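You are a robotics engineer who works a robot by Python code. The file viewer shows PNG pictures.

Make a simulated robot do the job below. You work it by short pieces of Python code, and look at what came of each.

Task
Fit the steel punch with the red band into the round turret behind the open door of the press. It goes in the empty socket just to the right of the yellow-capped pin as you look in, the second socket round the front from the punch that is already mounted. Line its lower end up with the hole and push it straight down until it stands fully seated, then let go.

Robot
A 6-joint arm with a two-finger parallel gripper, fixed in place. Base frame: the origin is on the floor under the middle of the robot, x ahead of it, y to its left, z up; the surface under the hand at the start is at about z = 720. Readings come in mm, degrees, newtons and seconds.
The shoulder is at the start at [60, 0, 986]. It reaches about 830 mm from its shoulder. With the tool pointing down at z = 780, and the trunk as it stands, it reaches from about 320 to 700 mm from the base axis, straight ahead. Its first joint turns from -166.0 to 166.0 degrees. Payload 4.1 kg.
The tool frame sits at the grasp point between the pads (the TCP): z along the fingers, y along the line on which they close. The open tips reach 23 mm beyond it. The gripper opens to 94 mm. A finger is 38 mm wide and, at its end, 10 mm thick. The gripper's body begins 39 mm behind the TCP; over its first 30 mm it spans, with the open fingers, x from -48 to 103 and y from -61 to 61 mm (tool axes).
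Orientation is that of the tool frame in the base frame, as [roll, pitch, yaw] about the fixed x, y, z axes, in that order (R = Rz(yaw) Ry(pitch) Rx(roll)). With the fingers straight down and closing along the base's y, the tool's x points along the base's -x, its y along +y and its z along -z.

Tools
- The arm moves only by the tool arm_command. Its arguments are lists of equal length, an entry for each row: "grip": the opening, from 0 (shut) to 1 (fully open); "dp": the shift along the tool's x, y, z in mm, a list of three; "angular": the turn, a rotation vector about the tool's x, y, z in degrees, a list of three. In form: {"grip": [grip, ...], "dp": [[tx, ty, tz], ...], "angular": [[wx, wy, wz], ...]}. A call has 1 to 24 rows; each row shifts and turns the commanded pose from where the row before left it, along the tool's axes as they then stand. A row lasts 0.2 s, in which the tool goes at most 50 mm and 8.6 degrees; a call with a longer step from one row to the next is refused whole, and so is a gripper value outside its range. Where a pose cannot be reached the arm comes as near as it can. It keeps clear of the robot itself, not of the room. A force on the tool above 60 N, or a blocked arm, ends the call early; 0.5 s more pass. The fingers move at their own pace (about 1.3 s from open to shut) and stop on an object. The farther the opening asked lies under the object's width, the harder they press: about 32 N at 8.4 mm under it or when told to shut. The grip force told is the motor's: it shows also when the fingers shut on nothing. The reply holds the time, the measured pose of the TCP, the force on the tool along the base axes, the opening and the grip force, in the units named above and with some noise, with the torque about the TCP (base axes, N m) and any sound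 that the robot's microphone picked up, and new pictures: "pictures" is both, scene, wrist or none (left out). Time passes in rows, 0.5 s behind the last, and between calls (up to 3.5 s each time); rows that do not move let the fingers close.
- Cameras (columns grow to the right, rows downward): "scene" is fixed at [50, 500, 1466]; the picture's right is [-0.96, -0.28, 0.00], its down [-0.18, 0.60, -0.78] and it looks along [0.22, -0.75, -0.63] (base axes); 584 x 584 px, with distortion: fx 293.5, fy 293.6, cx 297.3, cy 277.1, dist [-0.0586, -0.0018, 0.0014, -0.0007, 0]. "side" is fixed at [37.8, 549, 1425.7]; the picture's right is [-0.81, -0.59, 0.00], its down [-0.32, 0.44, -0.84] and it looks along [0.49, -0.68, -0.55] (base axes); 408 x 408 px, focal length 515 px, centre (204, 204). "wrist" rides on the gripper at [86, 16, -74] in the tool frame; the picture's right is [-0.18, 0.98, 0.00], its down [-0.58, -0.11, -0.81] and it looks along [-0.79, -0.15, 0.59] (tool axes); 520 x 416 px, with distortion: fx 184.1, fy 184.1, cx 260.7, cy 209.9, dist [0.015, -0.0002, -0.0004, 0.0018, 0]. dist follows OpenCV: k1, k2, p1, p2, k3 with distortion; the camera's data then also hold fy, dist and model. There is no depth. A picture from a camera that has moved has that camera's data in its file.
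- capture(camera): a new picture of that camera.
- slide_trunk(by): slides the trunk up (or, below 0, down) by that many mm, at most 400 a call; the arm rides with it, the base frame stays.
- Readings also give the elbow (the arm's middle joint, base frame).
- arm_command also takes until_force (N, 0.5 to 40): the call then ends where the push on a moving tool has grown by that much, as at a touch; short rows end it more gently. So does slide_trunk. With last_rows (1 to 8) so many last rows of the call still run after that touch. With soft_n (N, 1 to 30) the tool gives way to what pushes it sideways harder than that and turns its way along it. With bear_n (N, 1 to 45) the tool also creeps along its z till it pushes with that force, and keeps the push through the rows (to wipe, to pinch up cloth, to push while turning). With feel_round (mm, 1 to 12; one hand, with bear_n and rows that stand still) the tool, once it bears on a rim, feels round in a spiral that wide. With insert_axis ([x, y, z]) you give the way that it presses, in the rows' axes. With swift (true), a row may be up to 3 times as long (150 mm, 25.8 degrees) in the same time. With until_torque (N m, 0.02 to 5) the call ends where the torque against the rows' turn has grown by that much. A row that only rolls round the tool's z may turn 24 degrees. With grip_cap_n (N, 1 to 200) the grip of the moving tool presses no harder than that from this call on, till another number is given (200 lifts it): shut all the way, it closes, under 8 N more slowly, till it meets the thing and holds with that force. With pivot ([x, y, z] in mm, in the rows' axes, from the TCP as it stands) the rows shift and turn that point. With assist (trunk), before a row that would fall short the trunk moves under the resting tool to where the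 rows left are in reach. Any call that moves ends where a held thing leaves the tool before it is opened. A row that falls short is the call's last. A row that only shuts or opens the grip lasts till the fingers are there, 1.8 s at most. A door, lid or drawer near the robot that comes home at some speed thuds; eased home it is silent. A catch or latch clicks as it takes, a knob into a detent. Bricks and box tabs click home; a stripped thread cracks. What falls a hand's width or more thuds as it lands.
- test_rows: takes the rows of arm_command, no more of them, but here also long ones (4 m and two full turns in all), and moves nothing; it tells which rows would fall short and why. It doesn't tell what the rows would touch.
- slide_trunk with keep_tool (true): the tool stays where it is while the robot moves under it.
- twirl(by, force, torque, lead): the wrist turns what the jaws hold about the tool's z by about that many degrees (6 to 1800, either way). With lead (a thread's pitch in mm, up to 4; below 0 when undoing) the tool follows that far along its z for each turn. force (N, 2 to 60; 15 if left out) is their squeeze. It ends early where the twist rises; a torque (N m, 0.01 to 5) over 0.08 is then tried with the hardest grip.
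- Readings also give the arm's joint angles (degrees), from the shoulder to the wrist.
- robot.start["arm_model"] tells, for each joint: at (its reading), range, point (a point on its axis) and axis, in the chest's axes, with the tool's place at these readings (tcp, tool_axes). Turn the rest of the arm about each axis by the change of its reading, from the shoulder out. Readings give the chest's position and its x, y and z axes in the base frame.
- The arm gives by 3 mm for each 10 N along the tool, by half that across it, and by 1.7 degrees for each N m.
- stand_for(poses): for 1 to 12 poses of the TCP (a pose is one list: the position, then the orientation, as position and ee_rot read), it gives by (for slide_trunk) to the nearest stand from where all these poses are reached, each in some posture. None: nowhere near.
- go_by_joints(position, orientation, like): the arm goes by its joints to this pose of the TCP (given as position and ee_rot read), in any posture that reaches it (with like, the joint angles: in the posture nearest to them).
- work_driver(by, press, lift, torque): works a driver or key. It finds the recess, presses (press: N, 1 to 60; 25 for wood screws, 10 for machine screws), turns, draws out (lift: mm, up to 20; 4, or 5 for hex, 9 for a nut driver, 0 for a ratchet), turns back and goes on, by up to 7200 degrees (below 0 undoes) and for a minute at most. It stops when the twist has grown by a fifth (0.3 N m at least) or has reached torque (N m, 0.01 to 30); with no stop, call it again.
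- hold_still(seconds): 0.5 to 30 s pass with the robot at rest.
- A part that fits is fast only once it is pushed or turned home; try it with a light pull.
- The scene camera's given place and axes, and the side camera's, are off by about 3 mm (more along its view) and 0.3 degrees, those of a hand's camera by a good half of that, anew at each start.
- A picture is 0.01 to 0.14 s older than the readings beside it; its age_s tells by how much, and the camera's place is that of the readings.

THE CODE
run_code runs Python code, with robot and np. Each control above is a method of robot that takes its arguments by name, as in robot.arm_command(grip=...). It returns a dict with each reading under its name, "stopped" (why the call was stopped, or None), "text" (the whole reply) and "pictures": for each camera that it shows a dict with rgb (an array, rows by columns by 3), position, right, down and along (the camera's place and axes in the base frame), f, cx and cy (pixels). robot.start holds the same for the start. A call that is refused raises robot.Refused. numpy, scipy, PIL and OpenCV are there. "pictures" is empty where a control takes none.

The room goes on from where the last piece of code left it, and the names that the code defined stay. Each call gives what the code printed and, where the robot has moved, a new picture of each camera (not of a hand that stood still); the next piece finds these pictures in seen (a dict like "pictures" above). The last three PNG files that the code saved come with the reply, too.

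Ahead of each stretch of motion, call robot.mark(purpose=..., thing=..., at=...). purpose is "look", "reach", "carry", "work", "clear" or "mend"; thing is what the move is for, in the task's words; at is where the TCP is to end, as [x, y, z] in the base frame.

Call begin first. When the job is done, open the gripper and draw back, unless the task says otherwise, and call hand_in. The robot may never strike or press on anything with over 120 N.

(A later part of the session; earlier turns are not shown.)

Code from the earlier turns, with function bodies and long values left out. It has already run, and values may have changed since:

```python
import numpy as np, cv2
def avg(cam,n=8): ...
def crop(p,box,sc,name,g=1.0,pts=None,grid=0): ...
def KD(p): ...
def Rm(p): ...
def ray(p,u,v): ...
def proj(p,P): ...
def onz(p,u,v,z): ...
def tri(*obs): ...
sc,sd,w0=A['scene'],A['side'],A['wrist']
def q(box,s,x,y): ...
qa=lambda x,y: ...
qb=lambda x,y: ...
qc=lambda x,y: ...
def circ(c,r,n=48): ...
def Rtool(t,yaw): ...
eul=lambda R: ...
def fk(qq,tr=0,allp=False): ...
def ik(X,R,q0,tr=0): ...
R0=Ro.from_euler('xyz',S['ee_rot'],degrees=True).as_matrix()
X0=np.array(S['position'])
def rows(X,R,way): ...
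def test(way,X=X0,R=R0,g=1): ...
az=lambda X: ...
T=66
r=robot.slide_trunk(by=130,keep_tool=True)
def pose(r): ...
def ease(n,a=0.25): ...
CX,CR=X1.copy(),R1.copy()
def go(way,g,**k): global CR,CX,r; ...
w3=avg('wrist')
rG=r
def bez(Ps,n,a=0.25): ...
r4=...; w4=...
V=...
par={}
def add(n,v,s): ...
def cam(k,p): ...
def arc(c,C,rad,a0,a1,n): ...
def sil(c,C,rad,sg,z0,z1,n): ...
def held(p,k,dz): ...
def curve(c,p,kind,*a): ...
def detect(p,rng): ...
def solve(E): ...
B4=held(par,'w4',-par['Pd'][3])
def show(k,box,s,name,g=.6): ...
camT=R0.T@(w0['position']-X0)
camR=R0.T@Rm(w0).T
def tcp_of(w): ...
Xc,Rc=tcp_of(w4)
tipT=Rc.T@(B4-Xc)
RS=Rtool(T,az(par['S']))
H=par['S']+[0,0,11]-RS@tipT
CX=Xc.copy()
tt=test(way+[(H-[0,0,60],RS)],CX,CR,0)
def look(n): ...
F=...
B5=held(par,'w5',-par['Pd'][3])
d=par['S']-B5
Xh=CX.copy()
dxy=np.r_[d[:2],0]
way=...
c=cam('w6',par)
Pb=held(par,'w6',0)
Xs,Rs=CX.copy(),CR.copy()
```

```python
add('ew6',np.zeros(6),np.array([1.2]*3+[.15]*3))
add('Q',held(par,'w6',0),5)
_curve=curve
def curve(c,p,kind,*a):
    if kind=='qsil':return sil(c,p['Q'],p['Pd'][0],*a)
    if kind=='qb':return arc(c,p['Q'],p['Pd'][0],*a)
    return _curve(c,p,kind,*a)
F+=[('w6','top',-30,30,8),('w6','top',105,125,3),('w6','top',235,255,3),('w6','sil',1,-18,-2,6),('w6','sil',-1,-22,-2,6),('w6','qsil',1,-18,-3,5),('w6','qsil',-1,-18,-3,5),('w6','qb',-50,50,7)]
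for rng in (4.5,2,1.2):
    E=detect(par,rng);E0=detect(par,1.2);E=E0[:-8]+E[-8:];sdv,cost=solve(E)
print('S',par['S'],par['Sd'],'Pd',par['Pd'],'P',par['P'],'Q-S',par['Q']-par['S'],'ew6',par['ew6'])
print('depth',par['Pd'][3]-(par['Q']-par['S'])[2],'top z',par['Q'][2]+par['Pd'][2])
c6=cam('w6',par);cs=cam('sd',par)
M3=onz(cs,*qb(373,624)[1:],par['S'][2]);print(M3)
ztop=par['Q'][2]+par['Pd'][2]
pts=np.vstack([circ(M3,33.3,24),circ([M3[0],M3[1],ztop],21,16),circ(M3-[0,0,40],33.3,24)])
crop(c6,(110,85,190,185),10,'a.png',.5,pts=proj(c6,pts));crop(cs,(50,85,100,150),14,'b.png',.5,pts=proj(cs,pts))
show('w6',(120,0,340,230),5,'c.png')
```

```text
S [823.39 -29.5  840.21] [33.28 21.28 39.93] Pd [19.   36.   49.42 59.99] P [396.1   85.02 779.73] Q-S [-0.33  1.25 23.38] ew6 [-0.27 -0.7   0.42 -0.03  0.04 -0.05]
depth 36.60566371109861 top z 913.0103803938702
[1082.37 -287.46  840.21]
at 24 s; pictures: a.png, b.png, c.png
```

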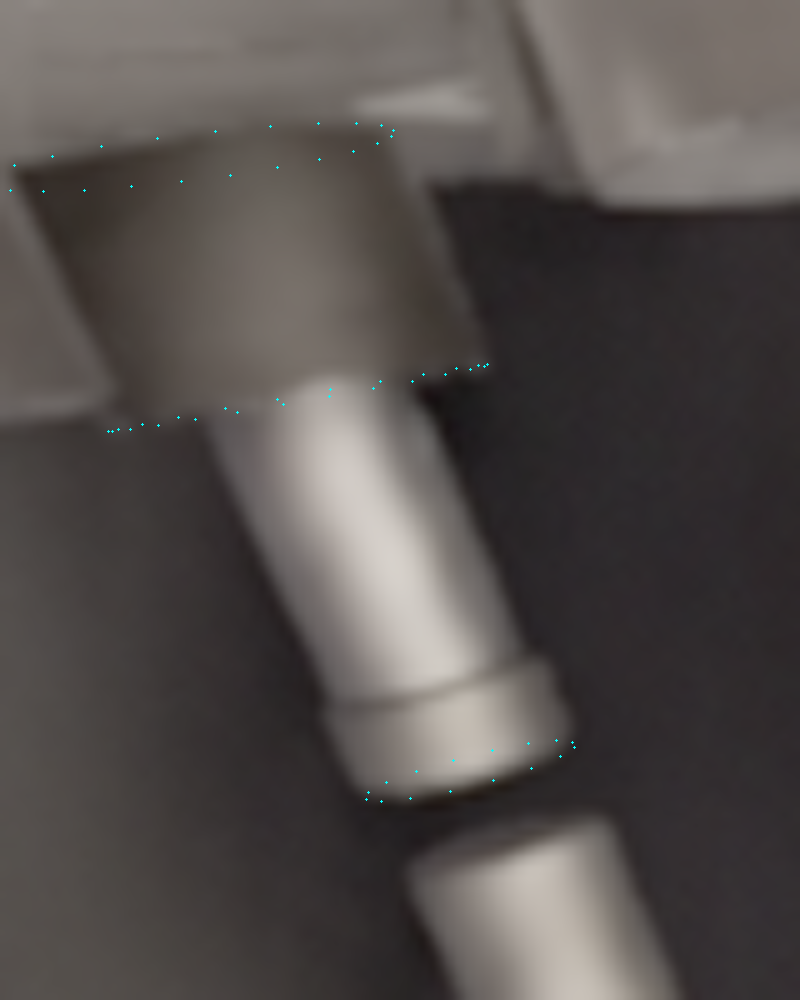

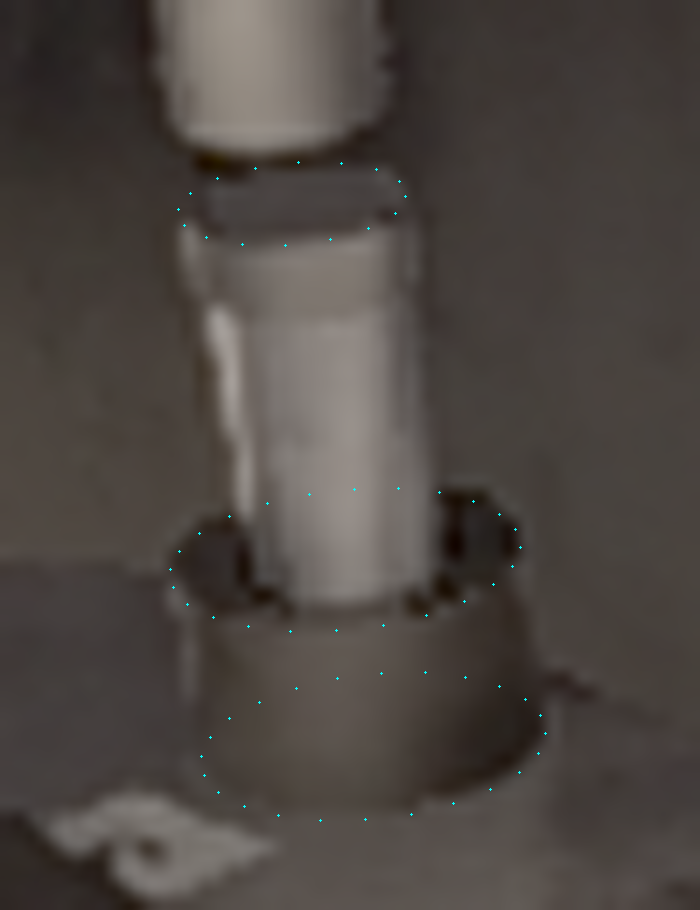

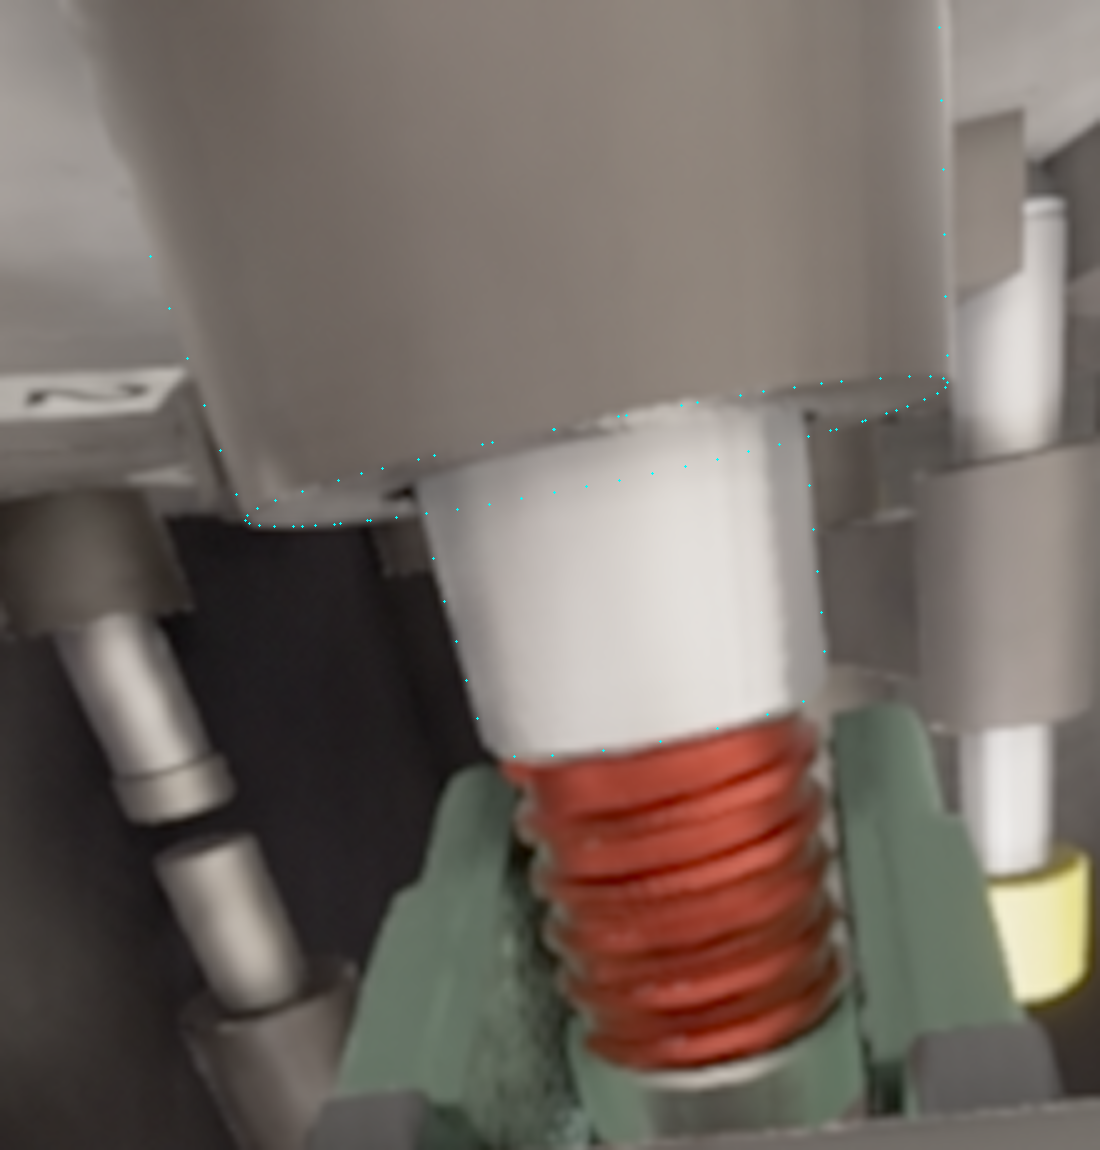

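```python
Xu=Xs-[0,0,2];Xe=Xu-Rs[:,2]*190+[0,0,5]
robot.mark(purpose='clear',thing='steel punch with the red band',at=Xe.tolist())
back=[(Xu+(Xe-Xu)*s,Rs) for s in ease(10,.35)]
print(test([(Xu,Rs)]+back,CX,CR))
go([(Xs-[0,0,10],Rs),(Xs-[0,0,5],Rs),(Xu,Rs),(Xu,Rs)],[0,0,0,.7])
if not r['stopped'] and r['gripper_width']>58:
    go(back,np.linspace(.7,1,10))
    w8=avg('wrist');sd8=avg('side');V['w8']=(w8,'w');V['sd8']=(sd8,'sd')
    Sx=par['S'];pts=np.vstack([circ([Sx[0],Sx[1],z],19,24) for z in (863.6,913)]+[circ(Sx,33.3,24)])
    c=cam('sd8',par);crop(c,(0,80,140,240),7,'a.png',.6,pts=proj(c,pts))
    c=cam('w8',par);crop(c,(130,0,350,160),5,'b.png',.6,pts=proj(c,pts))
```

```text
every row is in reach
time: 25.6
position: [821.3, -30.4, 892.1]
ee_rot: [-179.6, 66.0, 178.3]
wrist_force: [0.0, 0.4, -0.4]
moment: [-0.03, 0.0, -0.03]
gripper_width: 66.1
finger_force: 0.0
joint angles: [2.3, 80.3, 0.0, 48.1, -0.6, -14.5, 0.3]
elbow: [375.0, -10.6, 1132.1]
joints allow a turn about the tool's z of: [170.0, -170.0]
trunk travel left (down, up): [-546.0, 44.0]
chest position: [1.4, 0.2, 1127.6]
chest axes: [[1.0, -0.0001, -0.0004], [0.0001, 1.0, -0.0004], [0.0004, 0.0004, 1.0]]
aim [822.1 -30.1 893.7] [-179.8   65.9  177.9]
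time: 28.0
position: [648.1, -21.4, 973.3]
ee_rot: [-179.9, 65.9, 177.6]
wrist_force: [-0.6, -0.2, -0.2]
moment: [-0.01, 0.0, 0.0]
gripper_width: 93.8
finger_force: 0.0
joint angles: [2.0, 43.5, 0.0, 109.4, 0.8, -38.9, -0.5]
elbow: [300.7, -11.9, 1320.2]
joints allow a turn about the tool's z of: [170.0, -170.0]
trunk travel left (down, up): [-546.0, 44.0]
chest position: [1.2, 0.3, 1127.6]
chest axes: [[1.0, 0.0, -0.0003], [0.0, 1.0, -0.0005], [0.0003, 0.0005, 1.0]]
aim [648.8  -23.08 976.28] [-179.8   65.9  177.9]
at 28 s; pictures: scene, wrist, side, a.png, b.png
```

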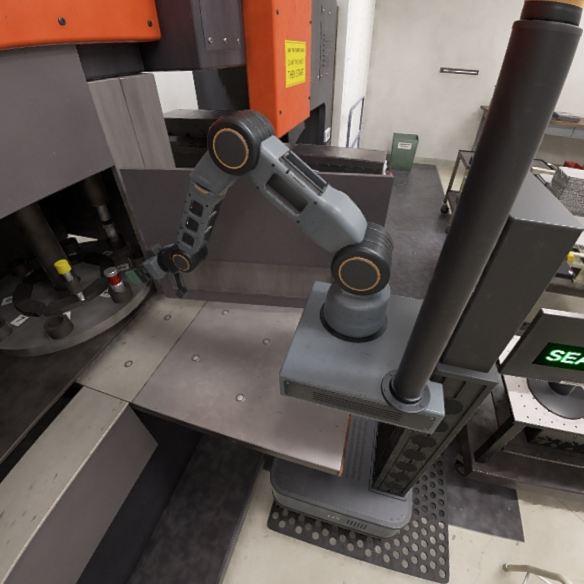

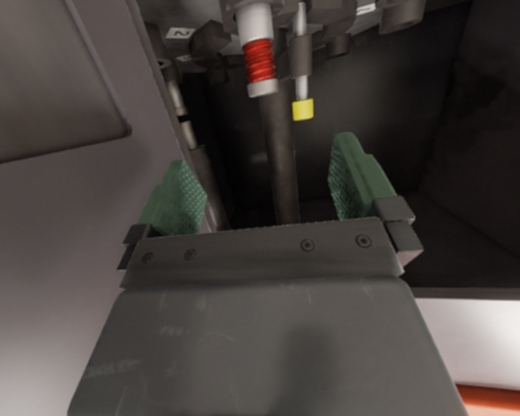

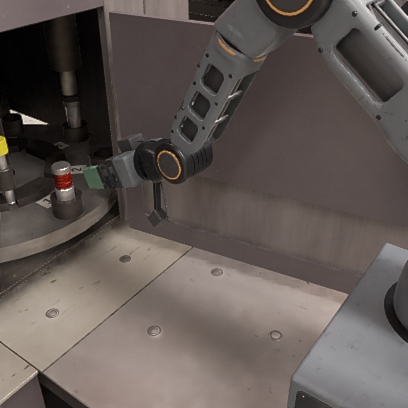

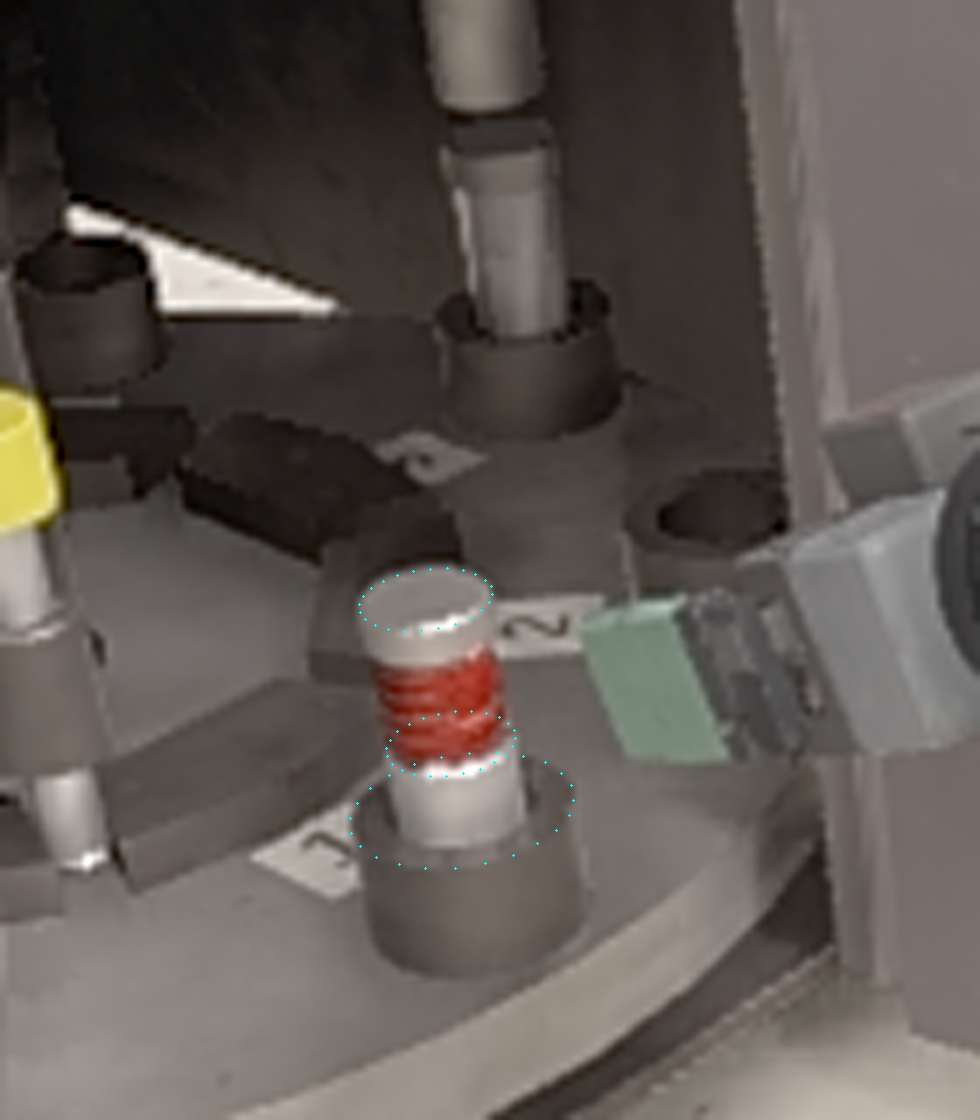

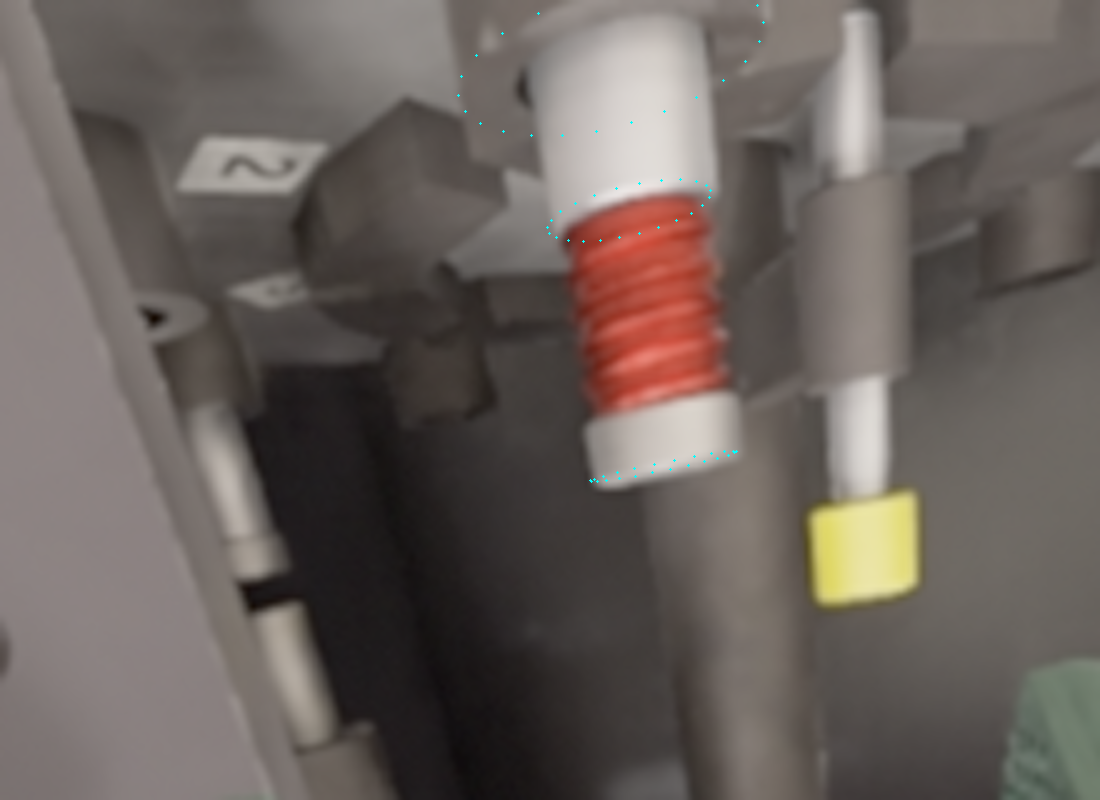

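Request:
hand_in()

```text
Handed in.
```

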